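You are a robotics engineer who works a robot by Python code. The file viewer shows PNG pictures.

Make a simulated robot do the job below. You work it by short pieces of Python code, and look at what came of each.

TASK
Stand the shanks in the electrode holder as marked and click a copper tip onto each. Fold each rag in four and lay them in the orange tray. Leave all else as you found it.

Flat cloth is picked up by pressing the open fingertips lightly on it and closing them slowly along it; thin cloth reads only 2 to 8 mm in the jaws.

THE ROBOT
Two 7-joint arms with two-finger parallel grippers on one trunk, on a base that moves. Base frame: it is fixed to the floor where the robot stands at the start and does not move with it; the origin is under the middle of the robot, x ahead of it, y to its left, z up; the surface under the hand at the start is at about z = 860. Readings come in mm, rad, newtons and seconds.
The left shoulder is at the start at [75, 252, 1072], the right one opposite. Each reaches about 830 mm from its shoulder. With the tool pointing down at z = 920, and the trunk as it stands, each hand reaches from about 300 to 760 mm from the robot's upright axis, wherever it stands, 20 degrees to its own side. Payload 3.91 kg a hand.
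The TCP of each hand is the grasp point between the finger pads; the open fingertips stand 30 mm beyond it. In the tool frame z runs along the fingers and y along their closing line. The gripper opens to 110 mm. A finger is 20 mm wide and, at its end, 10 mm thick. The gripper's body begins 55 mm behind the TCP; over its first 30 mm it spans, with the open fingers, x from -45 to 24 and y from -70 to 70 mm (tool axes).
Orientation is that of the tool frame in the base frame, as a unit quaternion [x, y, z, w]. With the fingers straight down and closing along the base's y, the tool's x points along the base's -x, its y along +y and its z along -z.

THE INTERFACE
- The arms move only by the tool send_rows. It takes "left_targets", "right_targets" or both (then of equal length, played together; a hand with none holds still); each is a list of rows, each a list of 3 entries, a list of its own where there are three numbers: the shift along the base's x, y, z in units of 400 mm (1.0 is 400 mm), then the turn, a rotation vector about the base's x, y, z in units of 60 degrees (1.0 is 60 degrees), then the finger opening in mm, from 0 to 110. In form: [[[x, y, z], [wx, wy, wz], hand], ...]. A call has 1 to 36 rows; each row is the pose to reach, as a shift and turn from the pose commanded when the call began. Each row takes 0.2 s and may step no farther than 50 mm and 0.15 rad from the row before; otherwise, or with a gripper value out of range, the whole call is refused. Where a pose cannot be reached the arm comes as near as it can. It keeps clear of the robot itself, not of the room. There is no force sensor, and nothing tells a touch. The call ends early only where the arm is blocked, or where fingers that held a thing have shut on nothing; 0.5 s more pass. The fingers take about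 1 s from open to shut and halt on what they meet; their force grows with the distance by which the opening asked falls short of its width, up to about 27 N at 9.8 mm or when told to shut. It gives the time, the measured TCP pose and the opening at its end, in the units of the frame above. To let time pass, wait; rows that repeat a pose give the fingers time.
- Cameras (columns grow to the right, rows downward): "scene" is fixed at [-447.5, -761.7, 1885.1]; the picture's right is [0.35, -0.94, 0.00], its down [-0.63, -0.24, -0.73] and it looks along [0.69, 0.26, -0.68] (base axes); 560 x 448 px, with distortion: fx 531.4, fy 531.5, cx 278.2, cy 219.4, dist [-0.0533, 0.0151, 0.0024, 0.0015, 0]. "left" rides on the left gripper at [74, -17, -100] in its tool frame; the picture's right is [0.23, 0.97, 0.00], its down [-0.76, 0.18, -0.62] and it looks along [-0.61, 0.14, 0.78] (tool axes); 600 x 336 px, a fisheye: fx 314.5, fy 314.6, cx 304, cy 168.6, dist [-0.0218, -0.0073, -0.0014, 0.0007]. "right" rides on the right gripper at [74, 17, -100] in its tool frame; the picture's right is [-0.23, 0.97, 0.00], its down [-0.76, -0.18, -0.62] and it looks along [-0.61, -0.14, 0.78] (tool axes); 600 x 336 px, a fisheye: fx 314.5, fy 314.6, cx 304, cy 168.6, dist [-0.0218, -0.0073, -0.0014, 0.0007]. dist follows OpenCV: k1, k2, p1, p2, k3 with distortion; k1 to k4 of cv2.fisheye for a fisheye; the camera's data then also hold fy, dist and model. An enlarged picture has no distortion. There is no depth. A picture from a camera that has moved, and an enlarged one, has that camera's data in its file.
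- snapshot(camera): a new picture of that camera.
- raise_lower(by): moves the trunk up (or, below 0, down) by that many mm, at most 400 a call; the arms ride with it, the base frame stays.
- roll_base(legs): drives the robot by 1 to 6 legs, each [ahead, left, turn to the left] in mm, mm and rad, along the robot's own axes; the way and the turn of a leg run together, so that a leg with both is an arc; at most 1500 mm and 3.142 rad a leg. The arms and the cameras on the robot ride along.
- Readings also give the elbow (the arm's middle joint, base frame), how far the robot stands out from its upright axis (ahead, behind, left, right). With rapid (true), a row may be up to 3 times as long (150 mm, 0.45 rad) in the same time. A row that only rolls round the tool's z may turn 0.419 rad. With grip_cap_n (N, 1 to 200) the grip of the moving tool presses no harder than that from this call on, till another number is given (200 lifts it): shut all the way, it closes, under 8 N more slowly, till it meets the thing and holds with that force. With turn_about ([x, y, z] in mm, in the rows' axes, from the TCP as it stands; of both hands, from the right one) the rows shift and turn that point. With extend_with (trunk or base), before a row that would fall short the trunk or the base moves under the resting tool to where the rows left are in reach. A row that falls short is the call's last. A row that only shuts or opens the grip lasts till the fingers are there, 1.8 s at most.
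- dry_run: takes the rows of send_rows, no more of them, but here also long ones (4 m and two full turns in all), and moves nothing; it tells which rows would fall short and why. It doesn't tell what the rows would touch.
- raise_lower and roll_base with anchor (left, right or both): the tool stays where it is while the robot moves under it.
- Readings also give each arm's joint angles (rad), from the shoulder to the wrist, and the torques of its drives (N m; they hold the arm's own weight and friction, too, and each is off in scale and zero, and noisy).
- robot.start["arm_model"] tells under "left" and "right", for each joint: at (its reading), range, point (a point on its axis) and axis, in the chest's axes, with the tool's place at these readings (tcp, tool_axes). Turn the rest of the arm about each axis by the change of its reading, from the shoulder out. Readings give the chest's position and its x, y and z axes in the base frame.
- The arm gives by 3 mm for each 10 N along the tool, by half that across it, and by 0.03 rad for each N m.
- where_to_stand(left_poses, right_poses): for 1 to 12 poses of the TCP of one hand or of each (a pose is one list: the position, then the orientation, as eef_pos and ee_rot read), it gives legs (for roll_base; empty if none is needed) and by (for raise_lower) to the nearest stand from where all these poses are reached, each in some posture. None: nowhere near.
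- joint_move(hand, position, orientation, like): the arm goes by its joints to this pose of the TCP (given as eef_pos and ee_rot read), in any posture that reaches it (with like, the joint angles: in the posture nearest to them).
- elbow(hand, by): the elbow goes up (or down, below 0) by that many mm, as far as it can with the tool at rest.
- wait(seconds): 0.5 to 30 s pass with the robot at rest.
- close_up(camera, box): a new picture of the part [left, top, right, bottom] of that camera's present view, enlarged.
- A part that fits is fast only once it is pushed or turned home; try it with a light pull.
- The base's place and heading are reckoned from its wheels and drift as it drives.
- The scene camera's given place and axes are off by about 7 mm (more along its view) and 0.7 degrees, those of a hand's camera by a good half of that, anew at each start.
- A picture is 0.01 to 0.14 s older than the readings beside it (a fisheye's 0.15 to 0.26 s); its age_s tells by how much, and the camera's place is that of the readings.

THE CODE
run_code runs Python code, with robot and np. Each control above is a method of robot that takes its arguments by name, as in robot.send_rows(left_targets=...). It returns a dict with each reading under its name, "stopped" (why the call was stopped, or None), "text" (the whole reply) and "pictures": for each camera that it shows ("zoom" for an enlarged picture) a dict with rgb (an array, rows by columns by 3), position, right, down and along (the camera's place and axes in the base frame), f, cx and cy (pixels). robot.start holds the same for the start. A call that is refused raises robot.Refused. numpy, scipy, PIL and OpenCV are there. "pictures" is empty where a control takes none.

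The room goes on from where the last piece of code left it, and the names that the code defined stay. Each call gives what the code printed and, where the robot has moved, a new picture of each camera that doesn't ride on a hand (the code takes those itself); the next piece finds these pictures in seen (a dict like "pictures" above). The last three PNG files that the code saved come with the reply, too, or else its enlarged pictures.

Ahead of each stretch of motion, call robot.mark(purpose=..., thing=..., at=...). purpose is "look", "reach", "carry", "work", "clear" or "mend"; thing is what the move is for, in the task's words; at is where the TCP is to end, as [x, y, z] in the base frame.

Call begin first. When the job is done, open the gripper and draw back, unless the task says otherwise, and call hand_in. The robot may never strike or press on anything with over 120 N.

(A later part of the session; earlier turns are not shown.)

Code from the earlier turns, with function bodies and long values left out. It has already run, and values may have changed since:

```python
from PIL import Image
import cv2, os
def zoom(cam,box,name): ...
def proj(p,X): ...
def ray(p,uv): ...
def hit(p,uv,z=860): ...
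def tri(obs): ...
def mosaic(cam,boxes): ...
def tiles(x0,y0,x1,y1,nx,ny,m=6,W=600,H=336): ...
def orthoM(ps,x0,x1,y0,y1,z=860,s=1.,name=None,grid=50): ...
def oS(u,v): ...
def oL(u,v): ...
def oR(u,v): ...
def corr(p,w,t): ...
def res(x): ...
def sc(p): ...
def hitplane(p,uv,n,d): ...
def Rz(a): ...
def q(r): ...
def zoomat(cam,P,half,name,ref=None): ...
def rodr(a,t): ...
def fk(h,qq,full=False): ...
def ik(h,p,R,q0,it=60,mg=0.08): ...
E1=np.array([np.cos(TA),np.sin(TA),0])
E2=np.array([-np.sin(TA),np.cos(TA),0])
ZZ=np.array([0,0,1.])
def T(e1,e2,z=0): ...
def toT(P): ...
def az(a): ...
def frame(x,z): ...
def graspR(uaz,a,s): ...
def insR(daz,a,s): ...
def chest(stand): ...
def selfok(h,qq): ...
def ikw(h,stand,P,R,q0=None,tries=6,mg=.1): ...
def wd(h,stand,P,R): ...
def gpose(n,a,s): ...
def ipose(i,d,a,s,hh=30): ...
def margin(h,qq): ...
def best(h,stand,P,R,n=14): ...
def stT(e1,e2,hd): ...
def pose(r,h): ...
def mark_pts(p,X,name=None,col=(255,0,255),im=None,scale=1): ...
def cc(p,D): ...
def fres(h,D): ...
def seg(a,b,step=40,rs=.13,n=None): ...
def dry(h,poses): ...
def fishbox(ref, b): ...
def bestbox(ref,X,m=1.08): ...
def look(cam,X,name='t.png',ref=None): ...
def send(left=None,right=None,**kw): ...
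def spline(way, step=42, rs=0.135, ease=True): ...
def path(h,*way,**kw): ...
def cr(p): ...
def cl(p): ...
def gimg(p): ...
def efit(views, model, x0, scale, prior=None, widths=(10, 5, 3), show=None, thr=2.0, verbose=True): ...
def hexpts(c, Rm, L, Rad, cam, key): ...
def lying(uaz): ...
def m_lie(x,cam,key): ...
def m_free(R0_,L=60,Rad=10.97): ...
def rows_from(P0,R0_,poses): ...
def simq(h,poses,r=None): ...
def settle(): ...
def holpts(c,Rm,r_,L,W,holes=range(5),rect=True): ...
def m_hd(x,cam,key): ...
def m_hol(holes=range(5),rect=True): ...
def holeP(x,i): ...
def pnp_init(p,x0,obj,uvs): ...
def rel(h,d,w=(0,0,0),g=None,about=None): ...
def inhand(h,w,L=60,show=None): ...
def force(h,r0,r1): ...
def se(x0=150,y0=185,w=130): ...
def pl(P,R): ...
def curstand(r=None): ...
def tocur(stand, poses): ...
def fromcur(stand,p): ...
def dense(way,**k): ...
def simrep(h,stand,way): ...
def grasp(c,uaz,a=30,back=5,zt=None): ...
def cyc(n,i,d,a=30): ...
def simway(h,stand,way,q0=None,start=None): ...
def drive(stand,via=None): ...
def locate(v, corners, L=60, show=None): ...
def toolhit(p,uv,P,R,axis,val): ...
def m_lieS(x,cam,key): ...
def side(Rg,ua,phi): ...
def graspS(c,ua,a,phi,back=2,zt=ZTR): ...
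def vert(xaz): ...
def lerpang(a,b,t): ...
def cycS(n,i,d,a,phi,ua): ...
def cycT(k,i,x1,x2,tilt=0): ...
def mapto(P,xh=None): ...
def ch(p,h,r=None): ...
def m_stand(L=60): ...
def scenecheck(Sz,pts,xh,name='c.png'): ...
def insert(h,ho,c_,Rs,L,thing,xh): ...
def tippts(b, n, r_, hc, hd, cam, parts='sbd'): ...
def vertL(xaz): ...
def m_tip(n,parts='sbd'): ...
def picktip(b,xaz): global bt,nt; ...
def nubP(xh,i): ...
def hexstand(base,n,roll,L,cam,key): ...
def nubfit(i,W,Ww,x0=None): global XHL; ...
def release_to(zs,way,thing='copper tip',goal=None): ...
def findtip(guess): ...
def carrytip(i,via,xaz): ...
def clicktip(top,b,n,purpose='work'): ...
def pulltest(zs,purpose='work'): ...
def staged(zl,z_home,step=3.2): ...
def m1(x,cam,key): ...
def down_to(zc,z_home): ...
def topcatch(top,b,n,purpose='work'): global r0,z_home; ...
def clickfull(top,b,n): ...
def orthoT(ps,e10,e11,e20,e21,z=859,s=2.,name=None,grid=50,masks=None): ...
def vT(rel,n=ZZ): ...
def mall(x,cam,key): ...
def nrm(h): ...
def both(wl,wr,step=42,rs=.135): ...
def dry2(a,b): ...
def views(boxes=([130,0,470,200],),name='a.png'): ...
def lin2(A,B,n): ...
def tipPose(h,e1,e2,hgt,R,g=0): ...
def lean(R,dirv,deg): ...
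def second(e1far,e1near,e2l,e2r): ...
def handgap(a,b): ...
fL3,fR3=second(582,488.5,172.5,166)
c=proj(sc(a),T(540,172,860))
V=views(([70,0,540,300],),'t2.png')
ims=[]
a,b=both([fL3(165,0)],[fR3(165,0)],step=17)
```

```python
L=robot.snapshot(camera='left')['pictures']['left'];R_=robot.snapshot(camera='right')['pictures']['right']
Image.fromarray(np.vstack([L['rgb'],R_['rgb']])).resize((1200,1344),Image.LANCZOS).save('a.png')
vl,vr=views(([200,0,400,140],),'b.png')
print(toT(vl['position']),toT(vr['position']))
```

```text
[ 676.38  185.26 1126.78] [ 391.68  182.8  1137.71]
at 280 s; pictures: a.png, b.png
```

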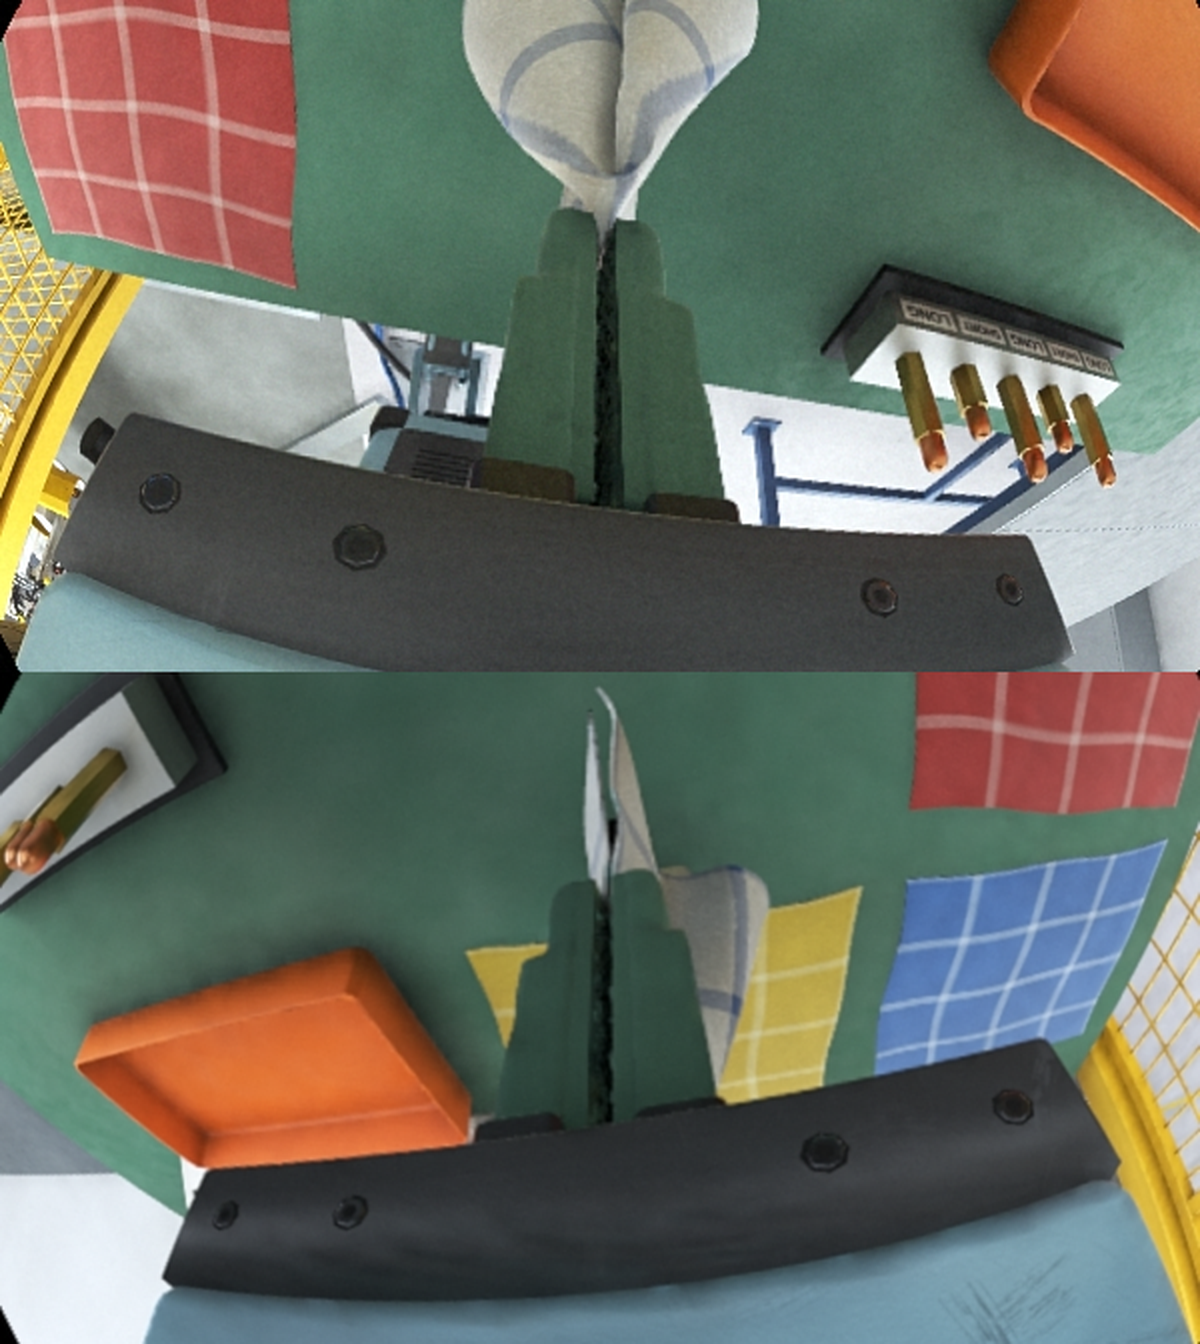

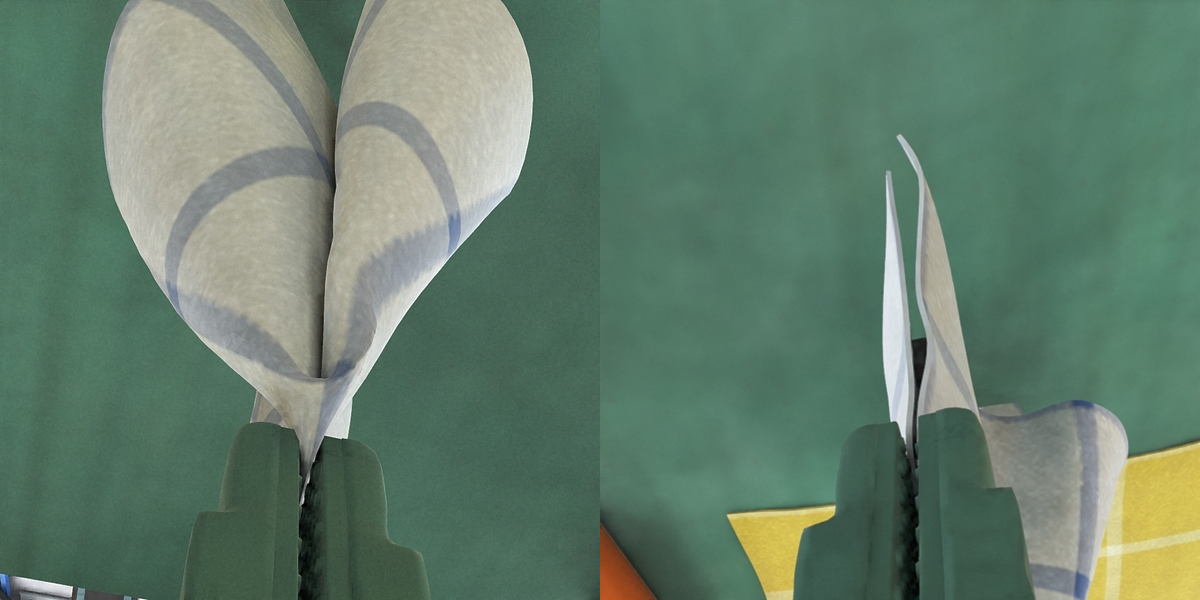

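```python
def sh(f,de1,de2,hh,g=0):
    P,R,_=f(hh,g);return (P+de1*E1+de2*E2,R,g)
stand=curstand();print(stand)
np.set_printoptions(suppress=True,linewidth=200,precision=2)
for h,f in(('left',fL3),('right',fR3)):
    way=[sh(f,-130,0,165),sh(f,-110,0,130),sh(f,-40,0,100),sh(f,0,0,60),sh(f,20,0,10)]
    print(h);print(simway(h,stand,way))
```

```text
(93.5, 148.0, np.float64(-23.605861159389917))
left
[[   2.61    0.23   -1.68    1.58   -0.89    1.63    1.36    0.05  406.24  464.46 1223.37 1200.98  101.61    0.36]
 [   2.55    0.22   -1.72    1.56   -0.95    1.6     1.31    0.    415.68  461.33 1204.32 1204.32  113.72    0.41]
 [   2.46    0.14   -1.77    1.27   -1.02    1.64    1.11    0.02  428.64  433.94 1175.96 1175.96  146.06    0.37]
 [   2.37    0.07   -1.81    1.08   -1.07    1.63    0.98    0.04  436.67  411.11 1147.03 1147.03  149.9     0.38]
 [   2.28    0.03   -1.85    0.96   -1.11    1.58    0.91    0.03  441.42  396.14 1116.07 1116.07  144.59    0.43]]
right
[[   2.77    0.24   -1.53    2.11    2.01   -1.47    1.83    0.01  362.59 -137.   1271.24 1243.72  -60.51    0.2 ]
 [   2.71    0.24   -1.61    2.12    1.91   -1.42    1.83    0.    375.8  -135.98 1252.85 1252.85  -41.09    0.26]
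 [   2.61    0.24   -1.71    1.96    1.8    -1.4     1.66    0.01  393.05 -138.74 1222.28 1222.28    1.9     0.36]
 [   2.52    0.23   -1.79    1.87    1.71   -1.35    1.59    0.01  406.24 -134.41 1195.15 1195.15   78.29    0.44]
 [   2.44    0.21   -1.86    1.82    1.61   -1.28    1.57    0.01  417.21 -128.18 1166.64 1166.64  122.35    0.53]]
at 280 s; pictures: none, as the robot has not moved
```

```python
def pairp(e1,e2,hgt,psi,tau=0,dist=92,lL=12,lR=12,gl=0,gr=0,off=-6.5):
    c_,s_=np.cos(np.radians(psi)),np.sin(np.radians(psi));u=c_*E1+s_*E2;d=dist*np.cos(np.radians(tau))
    return (tipPose('left',e1,e2,hgt,lean(vT(360+psi,nrm('left')),u,lL),gl),
            tipPose('right',e1-d*c_,e2-d*s_+off,hgt+dist*np.sin(np.radians(tau)),lean(vT(180+psi,nrm('right')),-u,lR),gr))
W=[pairp(555,165,170,30,5,91),pairp(515,152,168,60,14,90,15,9),pairp(478,135,160,90,28,89,20,3),pairp(478,150,132,90,33,89,22,0),pairp(478,200,100,90,35,89,22,0),pairp(478,250,55,90,35,89,22,0),pairp(478,285,10,90,30,89,20,2),pairp(478,285,3,90,0,91,12,12)]
for i,h in enumerate(('left','right')):
    print(h);print(simway(h,stand,[w[i] for w in W]))
print(handgap([w[0] for w in W],[w[1] for w in W]))
a,b=both([w[0] for w in W[:4]],[w[1] for w in W[:4]],step=25,rs=.12);print(len(a),dry2(a,b))
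```

```text
left
[[   2.57    0.14   -1.77    1.17   -0.9     1.65    1.56    0.01  414.88  433.4  1211.17 1196.63  146.17    0.36]
 [   2.66    0.25   -1.81    1.47   -0.83    1.4     2.19    0.01  399.93  471.61 1233.09 1214.76  139.06    0.31]
 [   2.79    0.32   -1.91    1.76   -0.85    1.06    2.82    0.01  374.    495.69 1265.19 1237.96   96.05    0.18]
 [   2.76    0.38   -1.95    1.85   -0.9     0.97    2.82    0.    377.02  516.04 1251.85 1251.85  105.44    0.18]
 [   2.74    0.52   -2.02    1.96   -0.97    0.93    2.78    0.01  368.85  559.36 1235.31 1235.31  128.7     0.22]
 [   2.7     0.65   -2.11    2.05   -1.07    0.88    2.73    0.01  359.06  599.04 1210.59 1210.59  159.3     0.27]
 [   2.65    0.71   -2.2     2.09   -1.17    0.85    2.7     0.    356.09  615.93 1192.13 1192.13  209.22    0.3 ]
 [   2.68    0.6    -2.23    2.06   -1.19    0.91    2.79    0.01  369.38  584.82 1209.1  1201.08  212.92    0.22]]
right
[[   2.6     0.46   -1.55    1.91    1.89   -1.52    0.92    0.01  373.58 -208.75 1215.65 1215.65   53.81    0.37]
 [   2.54    0.58   -1.46    1.89    1.97   -1.62    0.3     0.    364.65 -245.23 1193.6  1193.6    69.16    0.38]
 [   2.51    0.55   -1.41    1.78    2.     -1.79   -0.27    0.    372.5  -235.57 1188.85 1188.85  103.23    0.22]
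 [   2.49    0.48   -1.45    1.78    1.97   -1.78   -0.23    0.01  383.89 -214.99 1187.15 1187.15  106.87    0.23]
 [   2.46    0.35   -1.49    1.74    1.92   -1.71   -0.16    0.01  402.67 -173.58 1179.82 1179.82   97.57    0.3 ]
 [   2.39    0.22   -1.54    1.69    1.85   -1.63   -0.11    0.01  418.32 -130.59 1161.56 1161.56   99.49    0.38]
 [   2.31    0.16   -1.6     1.68    1.76   -1.52   -0.07    0.01  427.39 -110.11 1133.44 1133.44  118.96    0.48]
 [   2.18    0.31   -1.62    1.82    1.64   -1.32   -0.09    0.02  424.1  -161.31 1089.88 1089.88  152.39    0.69]]
[42, 44, 40, 38, 37, 37, 39, 43]
16 every row is in reach
at 280 s; pictures: scene
```

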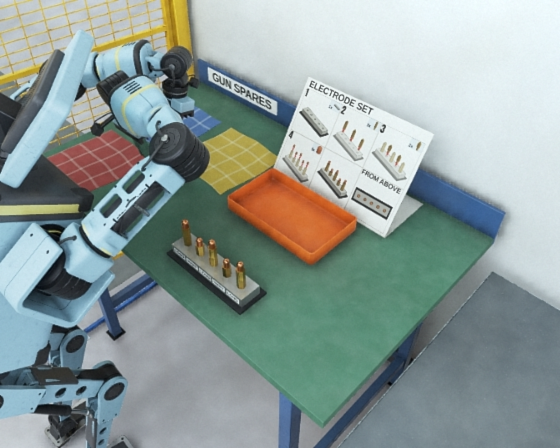

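```python
pl=zoom('left',[0,60,150,300],'t.png');pr=zoom('right',[470,40,600,260],'t.png');ps_=zoom('scene',[0,0,240,192],'t.png');os.remove('t.png')
print(pl['rgb'].shape,pr['rgb'].shape,ps_['rgb'].shape)
Image.fromarray(pl['rgb']).save('a.png');Image.fromarray(pr['rgb']).save('b.png');Image.fromarray(ps_['rgb']).save('c.png')
pl=ch(pl,'left');pr=ch(pr,'right');ps_=sc(ps_)
```

```text
(600, 600, 3) (600, 600, 3) (445, 560, 3)
at 280 s; pictures: a.png, b.png, c.png
```

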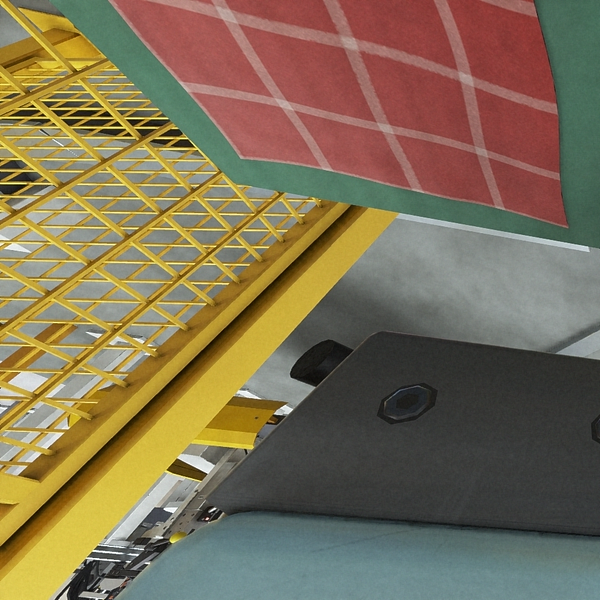

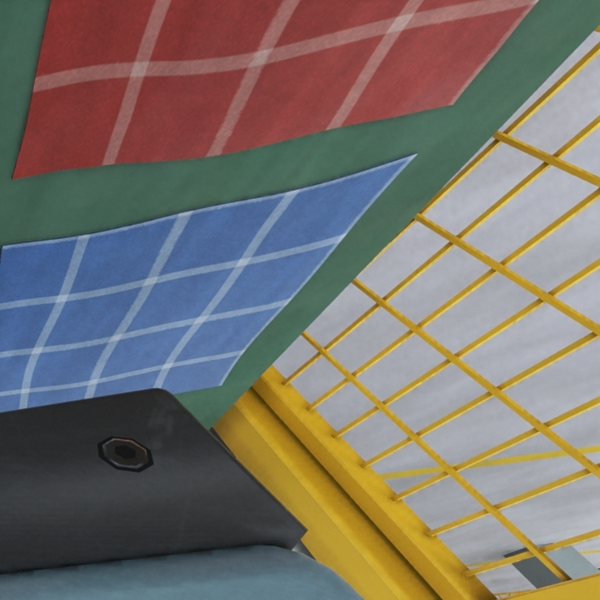

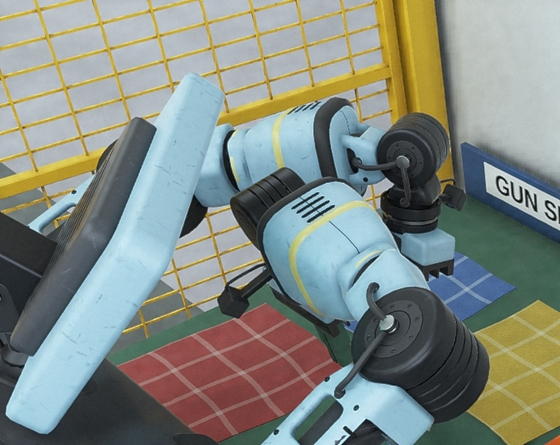

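```python
def bearing(p,uv):
    o=toT(np.array(p['position'],float));d=toT(ray(p,uv));return o,d
for nm,p,uvs in (('R inner',pr,[(285,383),(365,465),(470,572)]),('S inner',ps_,[(377,2),(384,60),(391,110)]),('L inner',pl,[(300,222),(180,326),(45,452)]),('L outer',pl,[(395,213),(240,390),(60,590)]),('L postedge',pl,[(365,208),(180,375),(0,550)])):
    for uv in uvs:
        o,d=bearing(p,uv);print(nm,o.round(),np.degrees(np.arctan2(d[1],d[0])).round(1),(d[2]/np.hypot(d[0],d[1])).round(3))
def isect(a,b):
    (o1,d1),(o2,d2)=a,b;t=np.linalg.solve(np.c_[d1[:2],-d2[:2]],(o2-o1)[:2]);return o1+t[0]*d1,o2+t[1]*d2
print(isect(bearing(pr,(365,465)),bearing(ps_,(384,60))))
for uv in [(285,383),(310,408),(337,435),(365,465),(397,497),(430,532),(470,572)]:
    print(isect(bearing(pr,uv),bearing(ps_,(384,60)))[0])
# direction of the horizontal rail in the scene picture
for z in (900,1000,1100):
    print(z,[toT(hit(ps_,uv,z)).round() for uv in [(388,72),(230,116),(5,186)]])
```

```text
R inner [ 392.  183. 1138.] 41.6 -0.412
R inner [ 392.  183. 1138.] 41.8 -0.278
R inner [ 392.  183. 1138.] 42.0 -0.145
S inner [-122. -875. 1882.] 55.2 -0.366
S inner [-122. -875. 1882.] 55.3 -0.414
S inner [-122. -875. 1882.] 55.3 -0.457
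L inner [ 676.  185. 1127.] 133.4 -0.46
L inner [ 676.  185. 1127.] 133.1 -0.26
L inner [ 676.  185. 1127.] 133.3 -0.098
L outer [ 676.  185. 1127.] 138.1 -0.555
L outer [ 676.  185. 1127.] 138.5 -0.206
L outer [ 676.  185. 1127.] 138.6 0.02
L postedge [ 676.  185. 1127.] 136.0 -0.536
L postedge [ 676.  185. 1127.] 135.3 -0.204
L postedge [ 676.  185. 1127.] 135.2 -0.009
(array([967.16, 697.29, 923.15]), array([ 967.16,  697.29, 1090.73]))
[961.94 689.75 823.57]
[964.58 693.56 856.07]
[967.23 697.39 888.73]
[967.16 697.29 923.15]
[969.95 701.32 956.09]
[970.18 701.65 989.74]
[ 973.22  706.04 1024.3 ]
900 [array([1200., 1026.,  900.]), array([ 883., 1082.,  900.]), array([ 482., 1127.,  900.])]
1000 [array([1066.,  833., 1000.]), array([ 781.,  883., 1000.]), array([ 420.,  923., 1000.])]
1100 [array([ 931.,  639., 1100.]), array([ 678.,  684., 1100.]), array([ 359.,  719., 1100.])]
at 280 s; pictures: none, as the robot has not moved
```

```python
def hdir(p,u,v):
    n=np.cross(toT(ray(p,u)),toT(ray(p,v)));d=np.cross(n,ZZ);return np.degrees(np.arctan(d[1]/d[0]))
for u,v in [((310,408),(598,116)),((337,435),(598,188)),((365,465),(598,260)),((397,497),(598,334)),((430,532),(598,408))]:
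    print('R',hdir(pr,u,v))
for u,v in [((388,72),(230,116)),((388,72),(5,186))]: print('S',hdir(ps_,u,v))
for u,v in [((212,302),(2,68)),((185,328),(2,132)),((155,354),(2,196)),((125,384),(2,268))]: print('L',hdir(pl,u,v))
```

```text
R 5.585454034606425
R 8.10828544762514
R 11.00221060450787
R 14.328753382420397
R 17.907387860332225
S -10.035519864880818
S -8.007487772175327
L -18.560596575215918
L -21.888981877629853
L -25.397669234234908
L -28.252995035864128
at 280 s; pictures: none, as the robot has not moved
```

```python
def rect(p,al,s=.5):
    ss=np.arange(-950,150,1/s);zs=np.arange(1450,450,-1/s);c_,s_=np.cos(np.radians(al)),np.sin(np.radians(al))
    X=(967+ss[None,:,None]*c_)*E1+(697+ss[None,:,None]*s_)*E2+zs[:,None,None]*ZZ
    uv=proj(p,X).astype(np.float32);return cv2.remap(p['rgb'],uv[...,0],uv[...,1],cv2.INTER_LINEAR)
Image.fromarray(np.vstack([np.hstack([rect(p,al) for p in (pl,pr,ps_)]) for al in (0,-9)])).save('a.png')
```

```text
at 280 s; pictures: a.png
```

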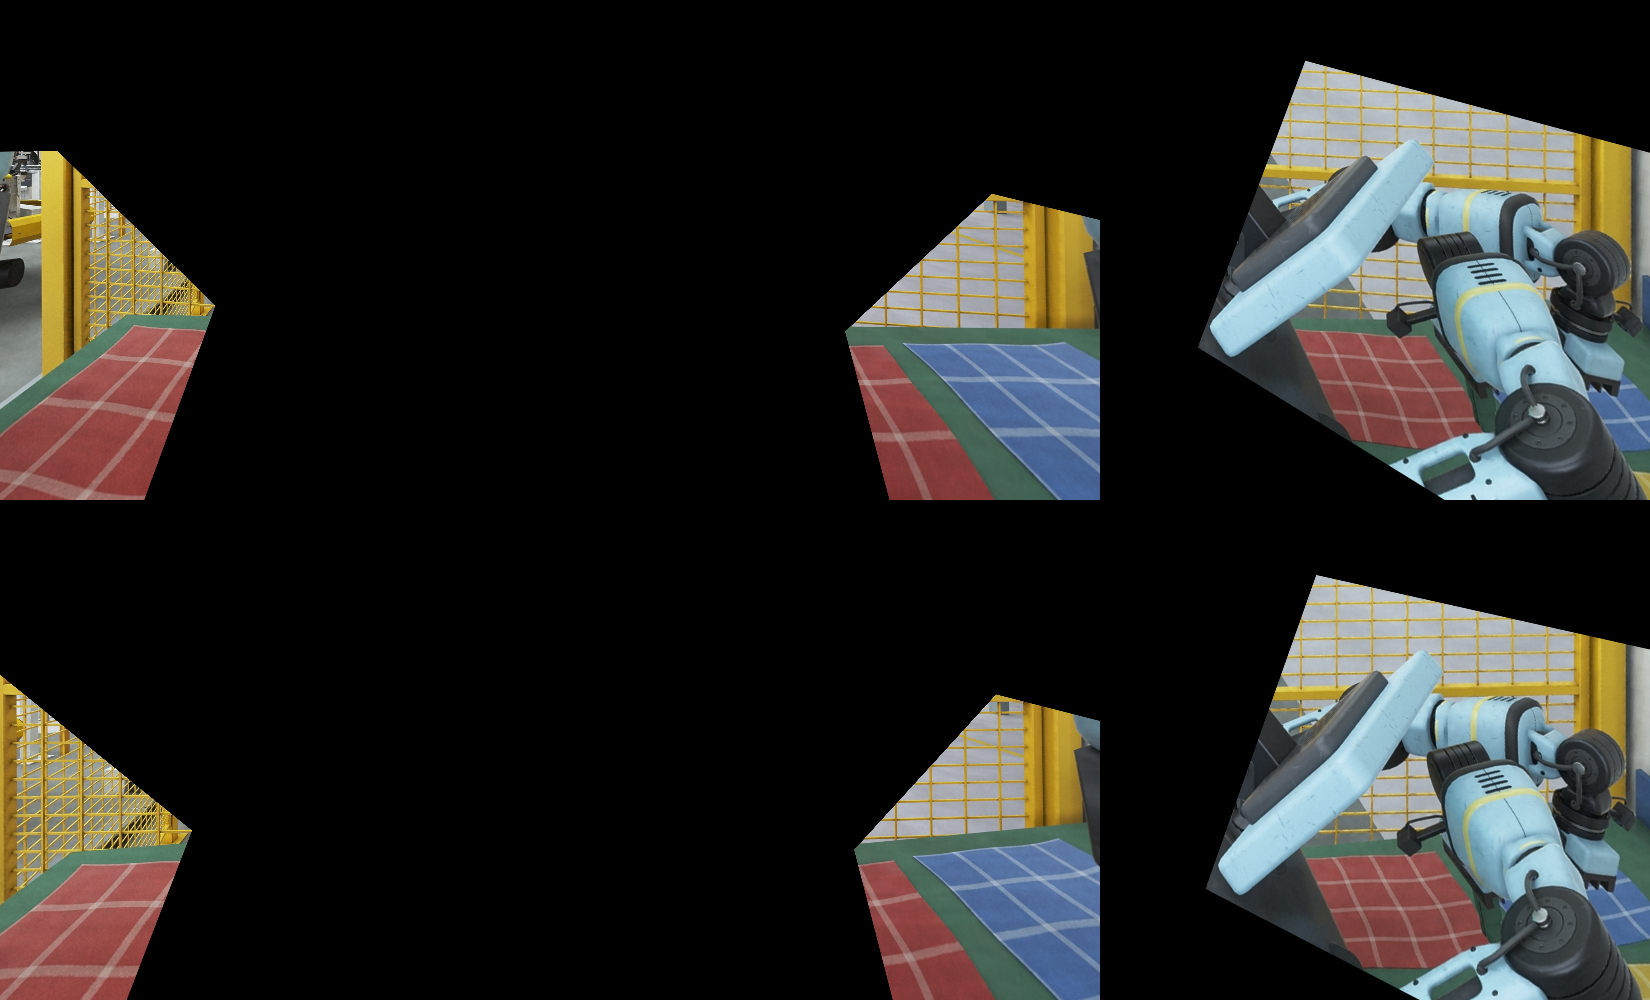

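```python
W=[pairp(555,158,170,30,5,91),pairp(515,136,170,60,14,90,15,9),pairp(478,110,162,90,28,89,20,3)]
robot.mark(purpose='mend',thing='white rag',at=[float(x) for x in W[-1][0][0]])
a,b=both([w[0] for w in W],[w[1] for w in W],step=25,rs=.12)
r=send(left=a,right=b);settle()
vl,vr=views(([150,0,450,260],),'a.png')
c=proj(sc(robot.snapshot(camera='scene')['pictures']['scene']),T(478,130,930))
p=zoom('scene',[int(c[0]-70),int(c[1]-56),int(c[0]+70),int(c[1]+56)],'b.png')
```

```text
left at [ 488.3  -70.4 1048.6] err [0.3 0.5 0.3] [-0.  0.  0.] open 2.2 q [ 2.8   0.25 -1.91  1.71 -0.81  1.05  2.82] elbow [526.0, 293.0, 1271.0]
right at [ 450.6 -159.7 1093.9] err [-0.6  0.5  0.3] [-0.  0.  0.] open 2.2 q [ 2.52  0.61 -1.42  1.81  2.01 -1.81 -0.31] elbow [239.0, -374.0, 1186.9]
{"left joints allow a turn about the tool's z of": [6.109, -0.349], "right joints allow a turn about the tool's z of": [3.491, -2.793]}
at 285 s; pictures: scene, a.png, b.png
```

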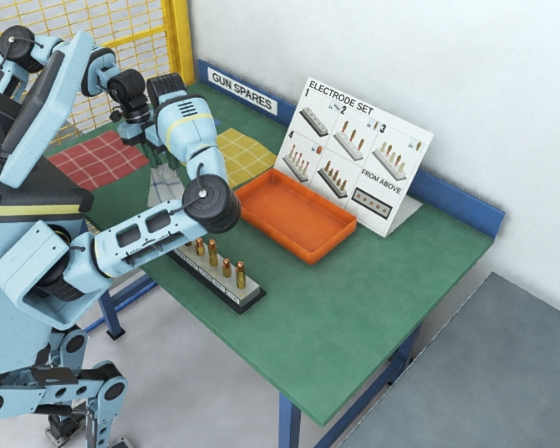

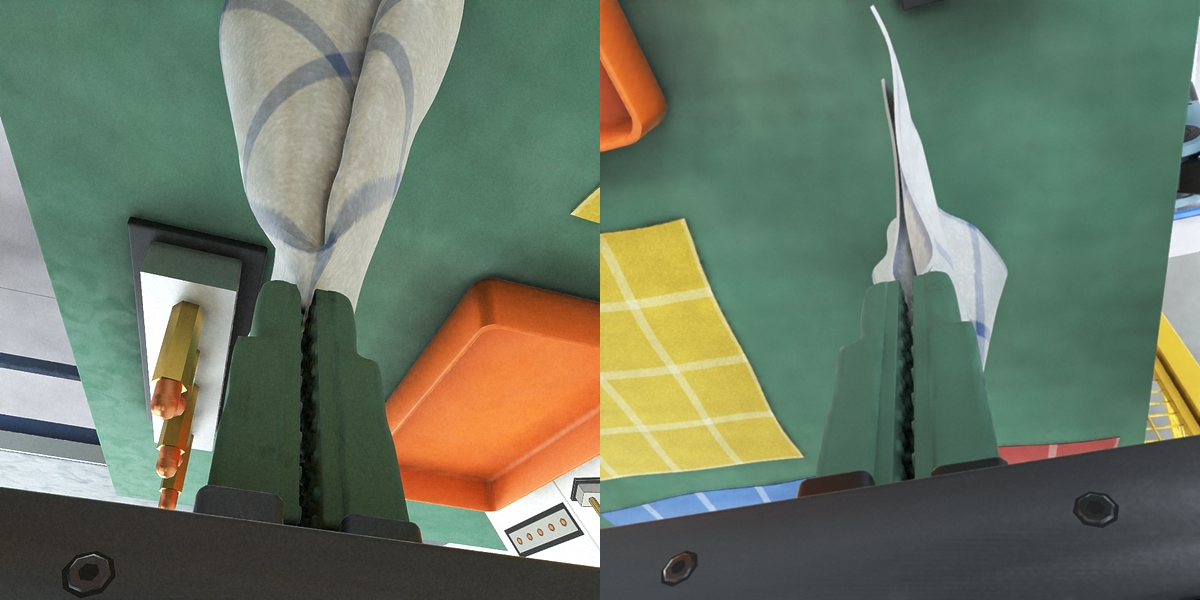

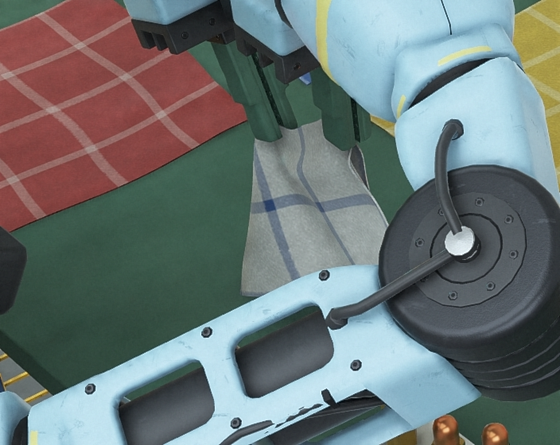

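```python
W=[pairp(478,122,128,90,33,89,22,0),pairp(478,160,104,90,35,89,22,0),pairp(478,200,80,90,35,89,22,0)]
robot.mark(purpose='mend',thing='white rag',at=[float(x) for x in W[-1][0][0]])
a,b=both([w[0] for w in W],[w[1] for w in W],step=16,rs=.12)
r=send(left=a,right=b);settle()
vl,vr=views(([130,0,470,260],),'a.png')
c=proj(sc(r['pictures']['scene']),T(478,160,900)) if r['pictures'] else c
p=zoom('scene',[int(c[0]-70),int(c[1]-56),int(c[0]+70),int(c[1]+56)],'b.png')
```

```text
left at [522.7  14.1 966.4] err [0.1 0.8 0.5] [-0.    0.   -0.01] open 2.2 q [ 2.74  0.51 -2.08  1.98 -0.97  0.87  2.76] elbow [552.8, 372.0, 1237.0]
right at [ 487.2  -69.5 1020.6] err [-0.9  0.7 -0.3] [ 0. -0. -0.] open 2.2 q [ 2.42  0.36 -1.51  1.78  1.89 -1.67 -0.14] elbow [308.0, -318.0, 1170.0]
{"left joints allow a turn about the tool's z of": [5.934, -0.524], "right joints allow a turn about the tool's z of": [3.316, -2.793]}
at 288 s; pictures: scene, a.png, b.png
```

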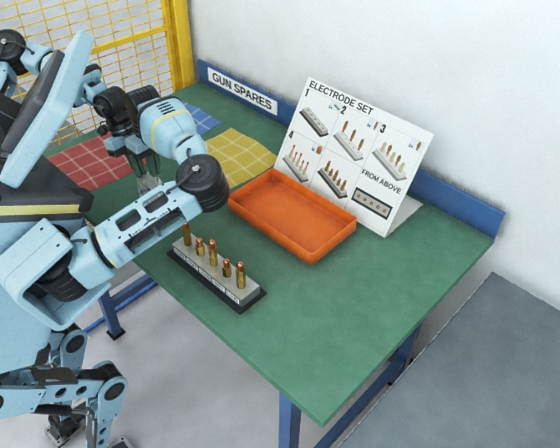

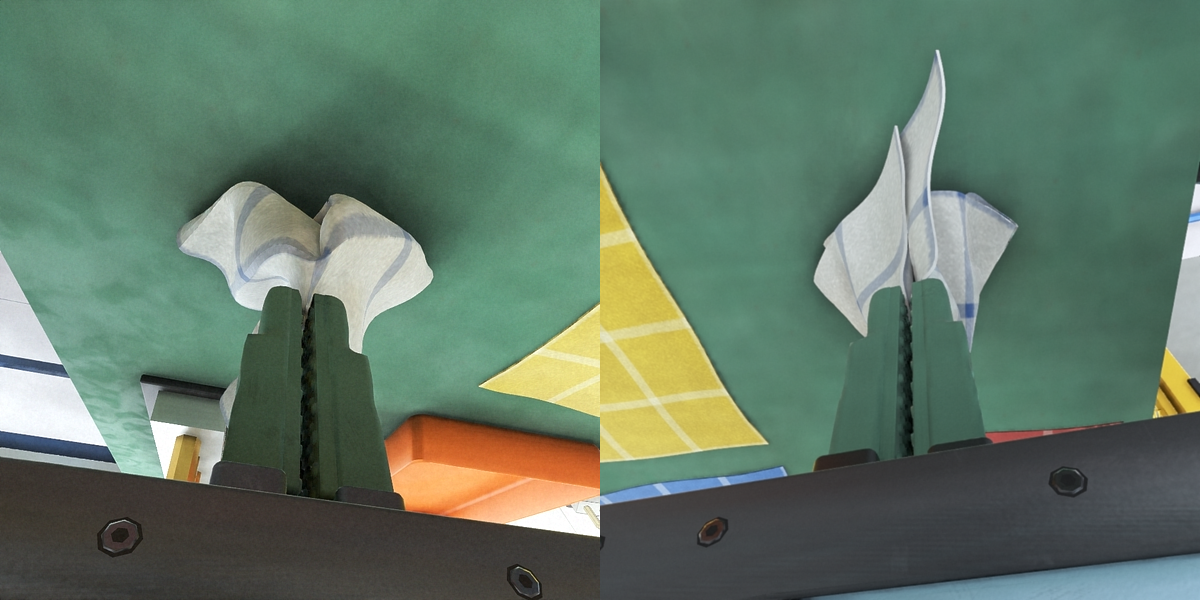

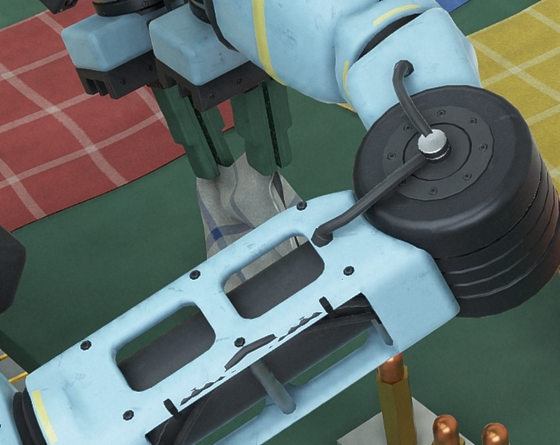

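```python
vl,vr=views(([215,40,385,190],),'a.png')
im=np.hstack([orthoT([v],360,600,20,280,z=860,s=2.5) for v in (vl,vr)]);Image.fromarray(im).save('b.png')
```

```text
at 288 s; pictures: a.png, b.png
```

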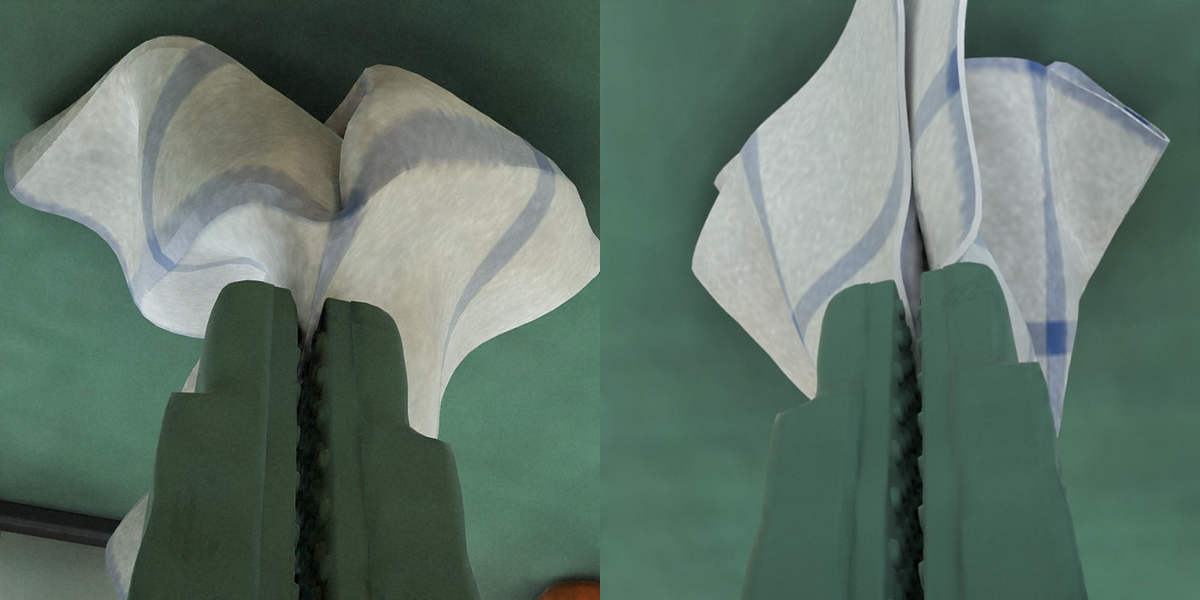

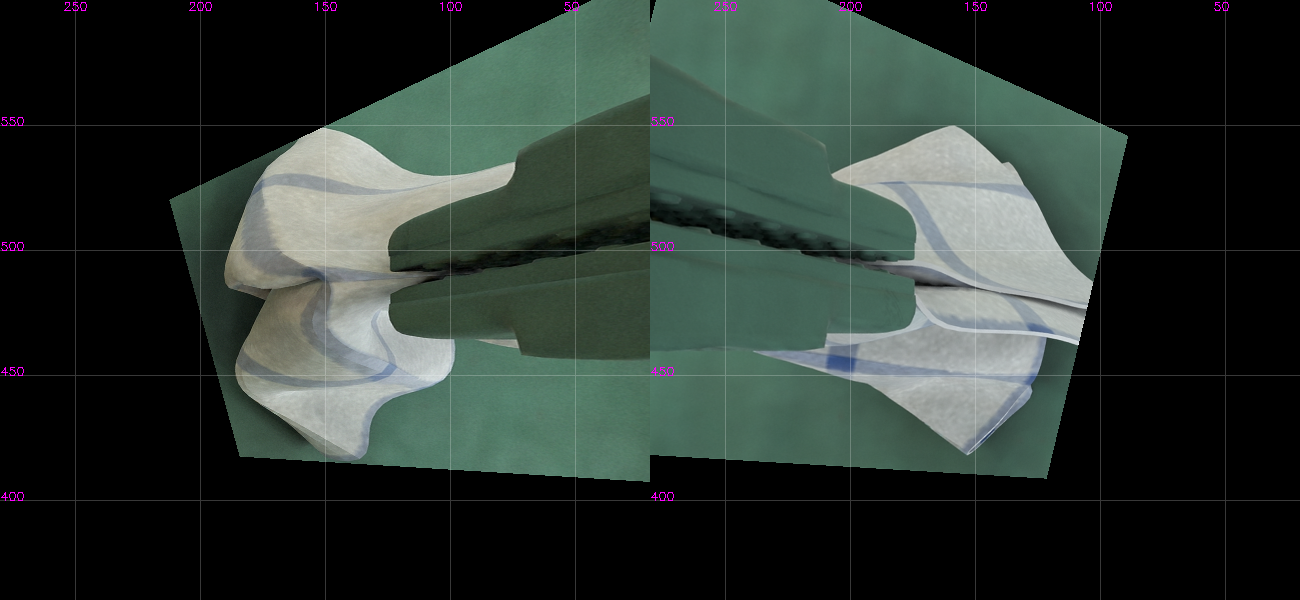

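```python
W=[pairp(484,198,72,90,20,89,20,3),pairp(532,196,58,90,8,89,16,8),pairp(574,195,42,90,-4,89,13,11),pairp(600,195,30,90,-9,89,12,12)]
robot.mark(purpose='mend',thing='white rag',at=[float(x) for x in W[-1][0][0]])
a,b=both([w[0] for w in W],[w[1] for w in W],step=20,rs=.12);print(handgap(a,b))
r=send(left=a,right=b);settle()
vl,vr=views(([100,0,500,260],),'a.png')
c=proj(sc(r['pictures']['scene']),T(520,160,870)) if r['pictures'] else c
p=zoom('scene',[int(c[0]-70),int(c[1]-56),int(c[0]+70),int(c[1]+56)],'b.png')
im=np.hstack([orthoT([v],400,680,20,300,z=860,s=2.2) for v in (vl,vr)]);Image.fromarray(im).save('c.png')
```

```text
[38, 40, 41, 42, 42, 41, 41, 41, 41, 42]
left at [630.9 -42.  917.8] err [-0.8  0.4  0.4] [ 0. -0. -0.] open 2.2 q [ 2.53  0.25 -2.11  1.42 -0.96  1.08  2.52] elbow [568.0, 278.1, 1190.0]
right at [ 590.7 -140.   905.7] err [-0.3  0.9  0.4] [-0. -0. -0.] open 2.2 q [ 2.15  0.4  -1.55  1.45  1.7  -1.43 -0.55] elbow [312.9, -335.0, 1081.0]
{"left joints allow a turn about the tool's z of": [5.585, -0.698], "right joints allow a turn about the tool's z of": [4.014, -2.443]}
at 291 s; pictures: scene, a.png, b.png, c.png
```

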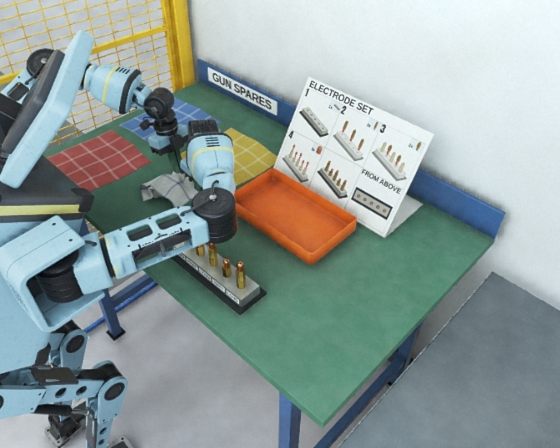

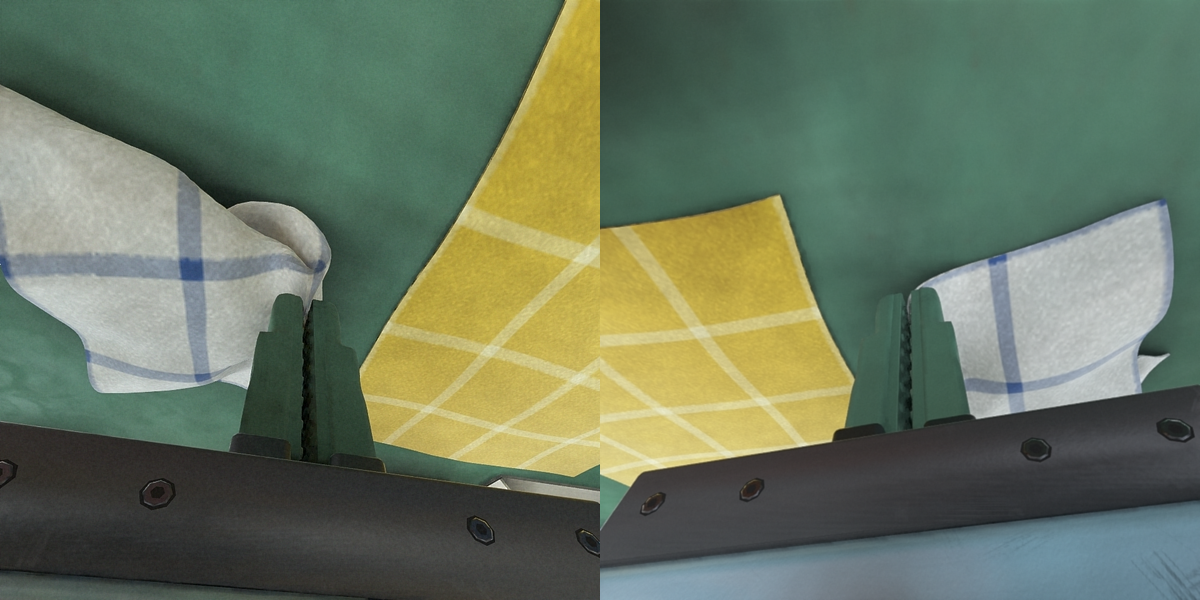

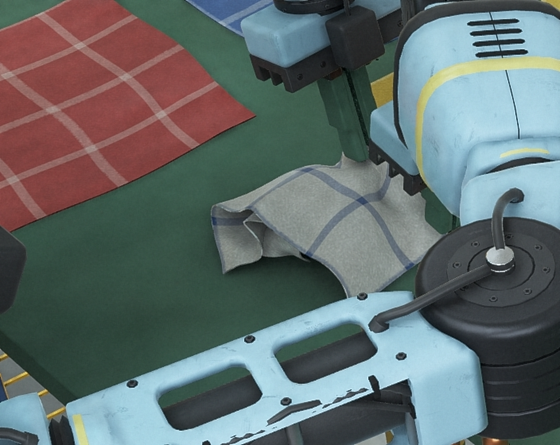

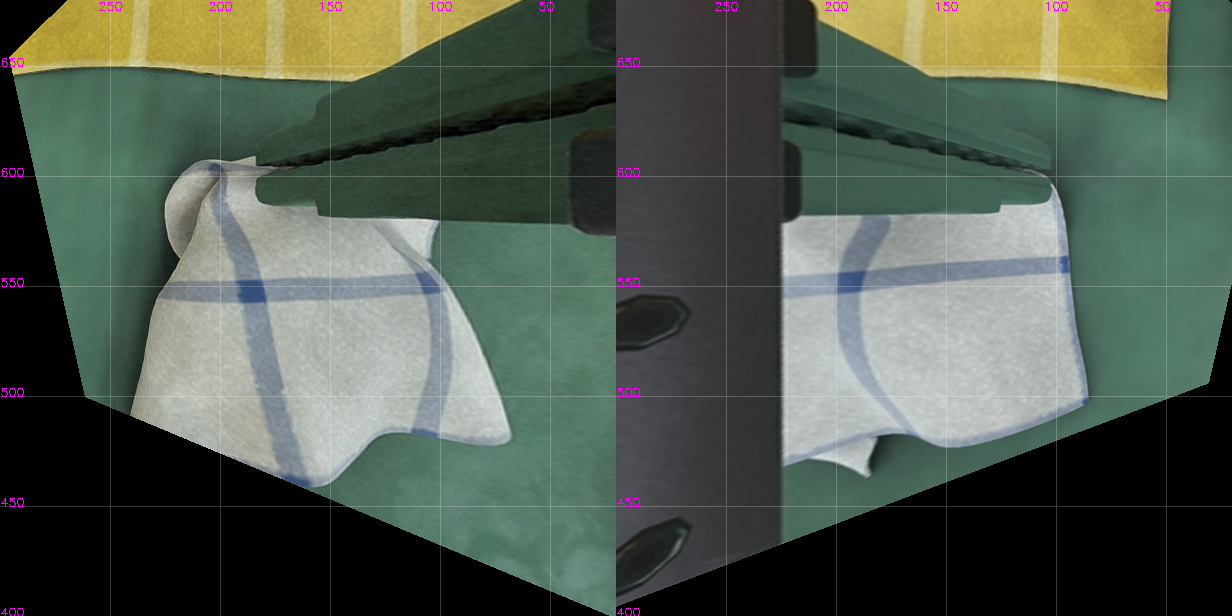

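```python
print(toT(tri([(vl,(92,390)),(vr,(566,201))])[0]))
RL360=vT(360,nrm('left'));RR180=vT(180,nrm('right'))
l0=rel('left',[0,0,6],g=22);r0=rel('right',[0,0,6],g=22)
wl=[tipPose('left',590,200,75,lean(vT(435,nrm('left')),E2,8),30),tipPose('left',545,165,105,vT(395,nrm('left')),40),tipPose('left',505,120,100,RL360,44)]
wr=[tipPose('right',595,80,75,lean(vT(260,nrm('right')),-E2,12),30),tipPose('right',570,10,145,lean(vT(230,nrm('right')),-E2,12),40),tipPose('right',535,-60,190,lean(vT(205,nrm('right')),-E2,12),44)]
a,b=both([l0]+wl,[r0]+wr,step=32,rs=.13);a=[l0]+a;b=[r0]+b
print(len(a),handgap(a,b),dry2(a,b))
for h,w in(('left',wl),('right',wr)): print(simway(h,stand,w))
```

```text
[491.51  86.02 866.01]
15 [42, 44, 48, 51, 54, 62, 58, 59, 60, 54, 58, 68, 81, 88, 91] every row is in reach
[[   2.6     0.25   -2.05    1.42   -0.96    1.22    2.3     0.4   411.42  471.9  1210.4  1195.84  178.27    0.37]
 [   2.63    0.14   -1.94    1.45   -1.02    1.39    1.79    0.38  408.05  435.59 1225.03 1212.57  134.31    0.34]
 [   2.59    0.07   -1.83    1.49   -1.08    1.41    1.34    0.21  413.17  410.14 1214.66 1214.66  107.39    0.38]]
[[   2.24    0.45   -1.51    1.47    1.78   -1.52   -0.39    0.    407.66 -206.32 1110.09 1090.39  201.77    0.49]
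 [   2.37    0.63   -1.48    1.57    1.9    -1.63    0.09    0.    373.25 -259.6  1144.39 1117.21  210.35    0.37]
 [   2.48    0.82   -1.48    1.66    1.99   -1.73    0.47    0.    328.38 -308.33 1161.18 1149.11  236.79    0.28]]
at 291 s; pictures: scene
```

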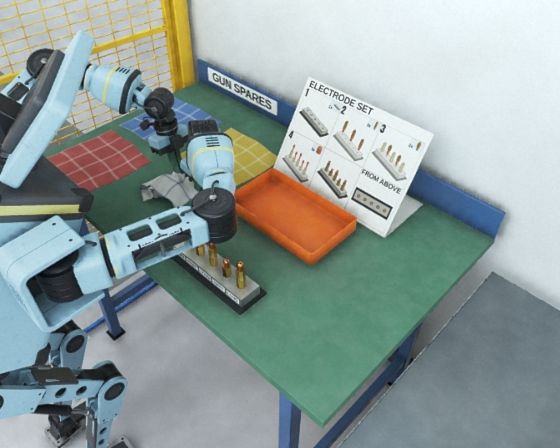

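```python
robot.mark(purpose='mend',thing='white rag',at=[float(x) for x in wl[-1][0]])
l0=rel('left',[0,0,0],g=22);r0=rel('right',[0,0,0],g=22)
r=send(left=[l0]+a[1:],right=[r0]+b[1:]);settle()
vl,vr=views(([150,0,450,220],),'a.png')
p=zoom('scene',[int(c[0]-70),int(c[1]-56),int(c[0]+70),int(c[1]+56)],'b.png')
im=np.hstack([orthoT([v],400,680,20,300,z=860,s=2.2) for v in (vl,vr)]);Image.fromarray(im).save('c.png')
```

```text
left at [512.3 -81.  988.1] err [-0.6  0.4  0.1] [-0.  0. -0.] open 43.9 q [ 2.59  0.07 -1.83  1.5  -1.07  1.41  1.34] elbow [537.0, 223.2, 1215.9]
right at [ 468.8 -263.9 1079.4] err [-1.   0.8  0.1] [ 0.   -0.   -0.01] open 42.8 q [ 2.5   0.82 -1.51  1.67  2.   -1.71  0.48] elbow [183.9, -410.9, 1166.1]
{"left joints allow a turn about the tool's z of": [4.363, -1.92], "right joints allow a turn about the tool's z of": [2.618, -3.491]}
at 295 s; pictures: scene, a.png, b.png, c.png
```

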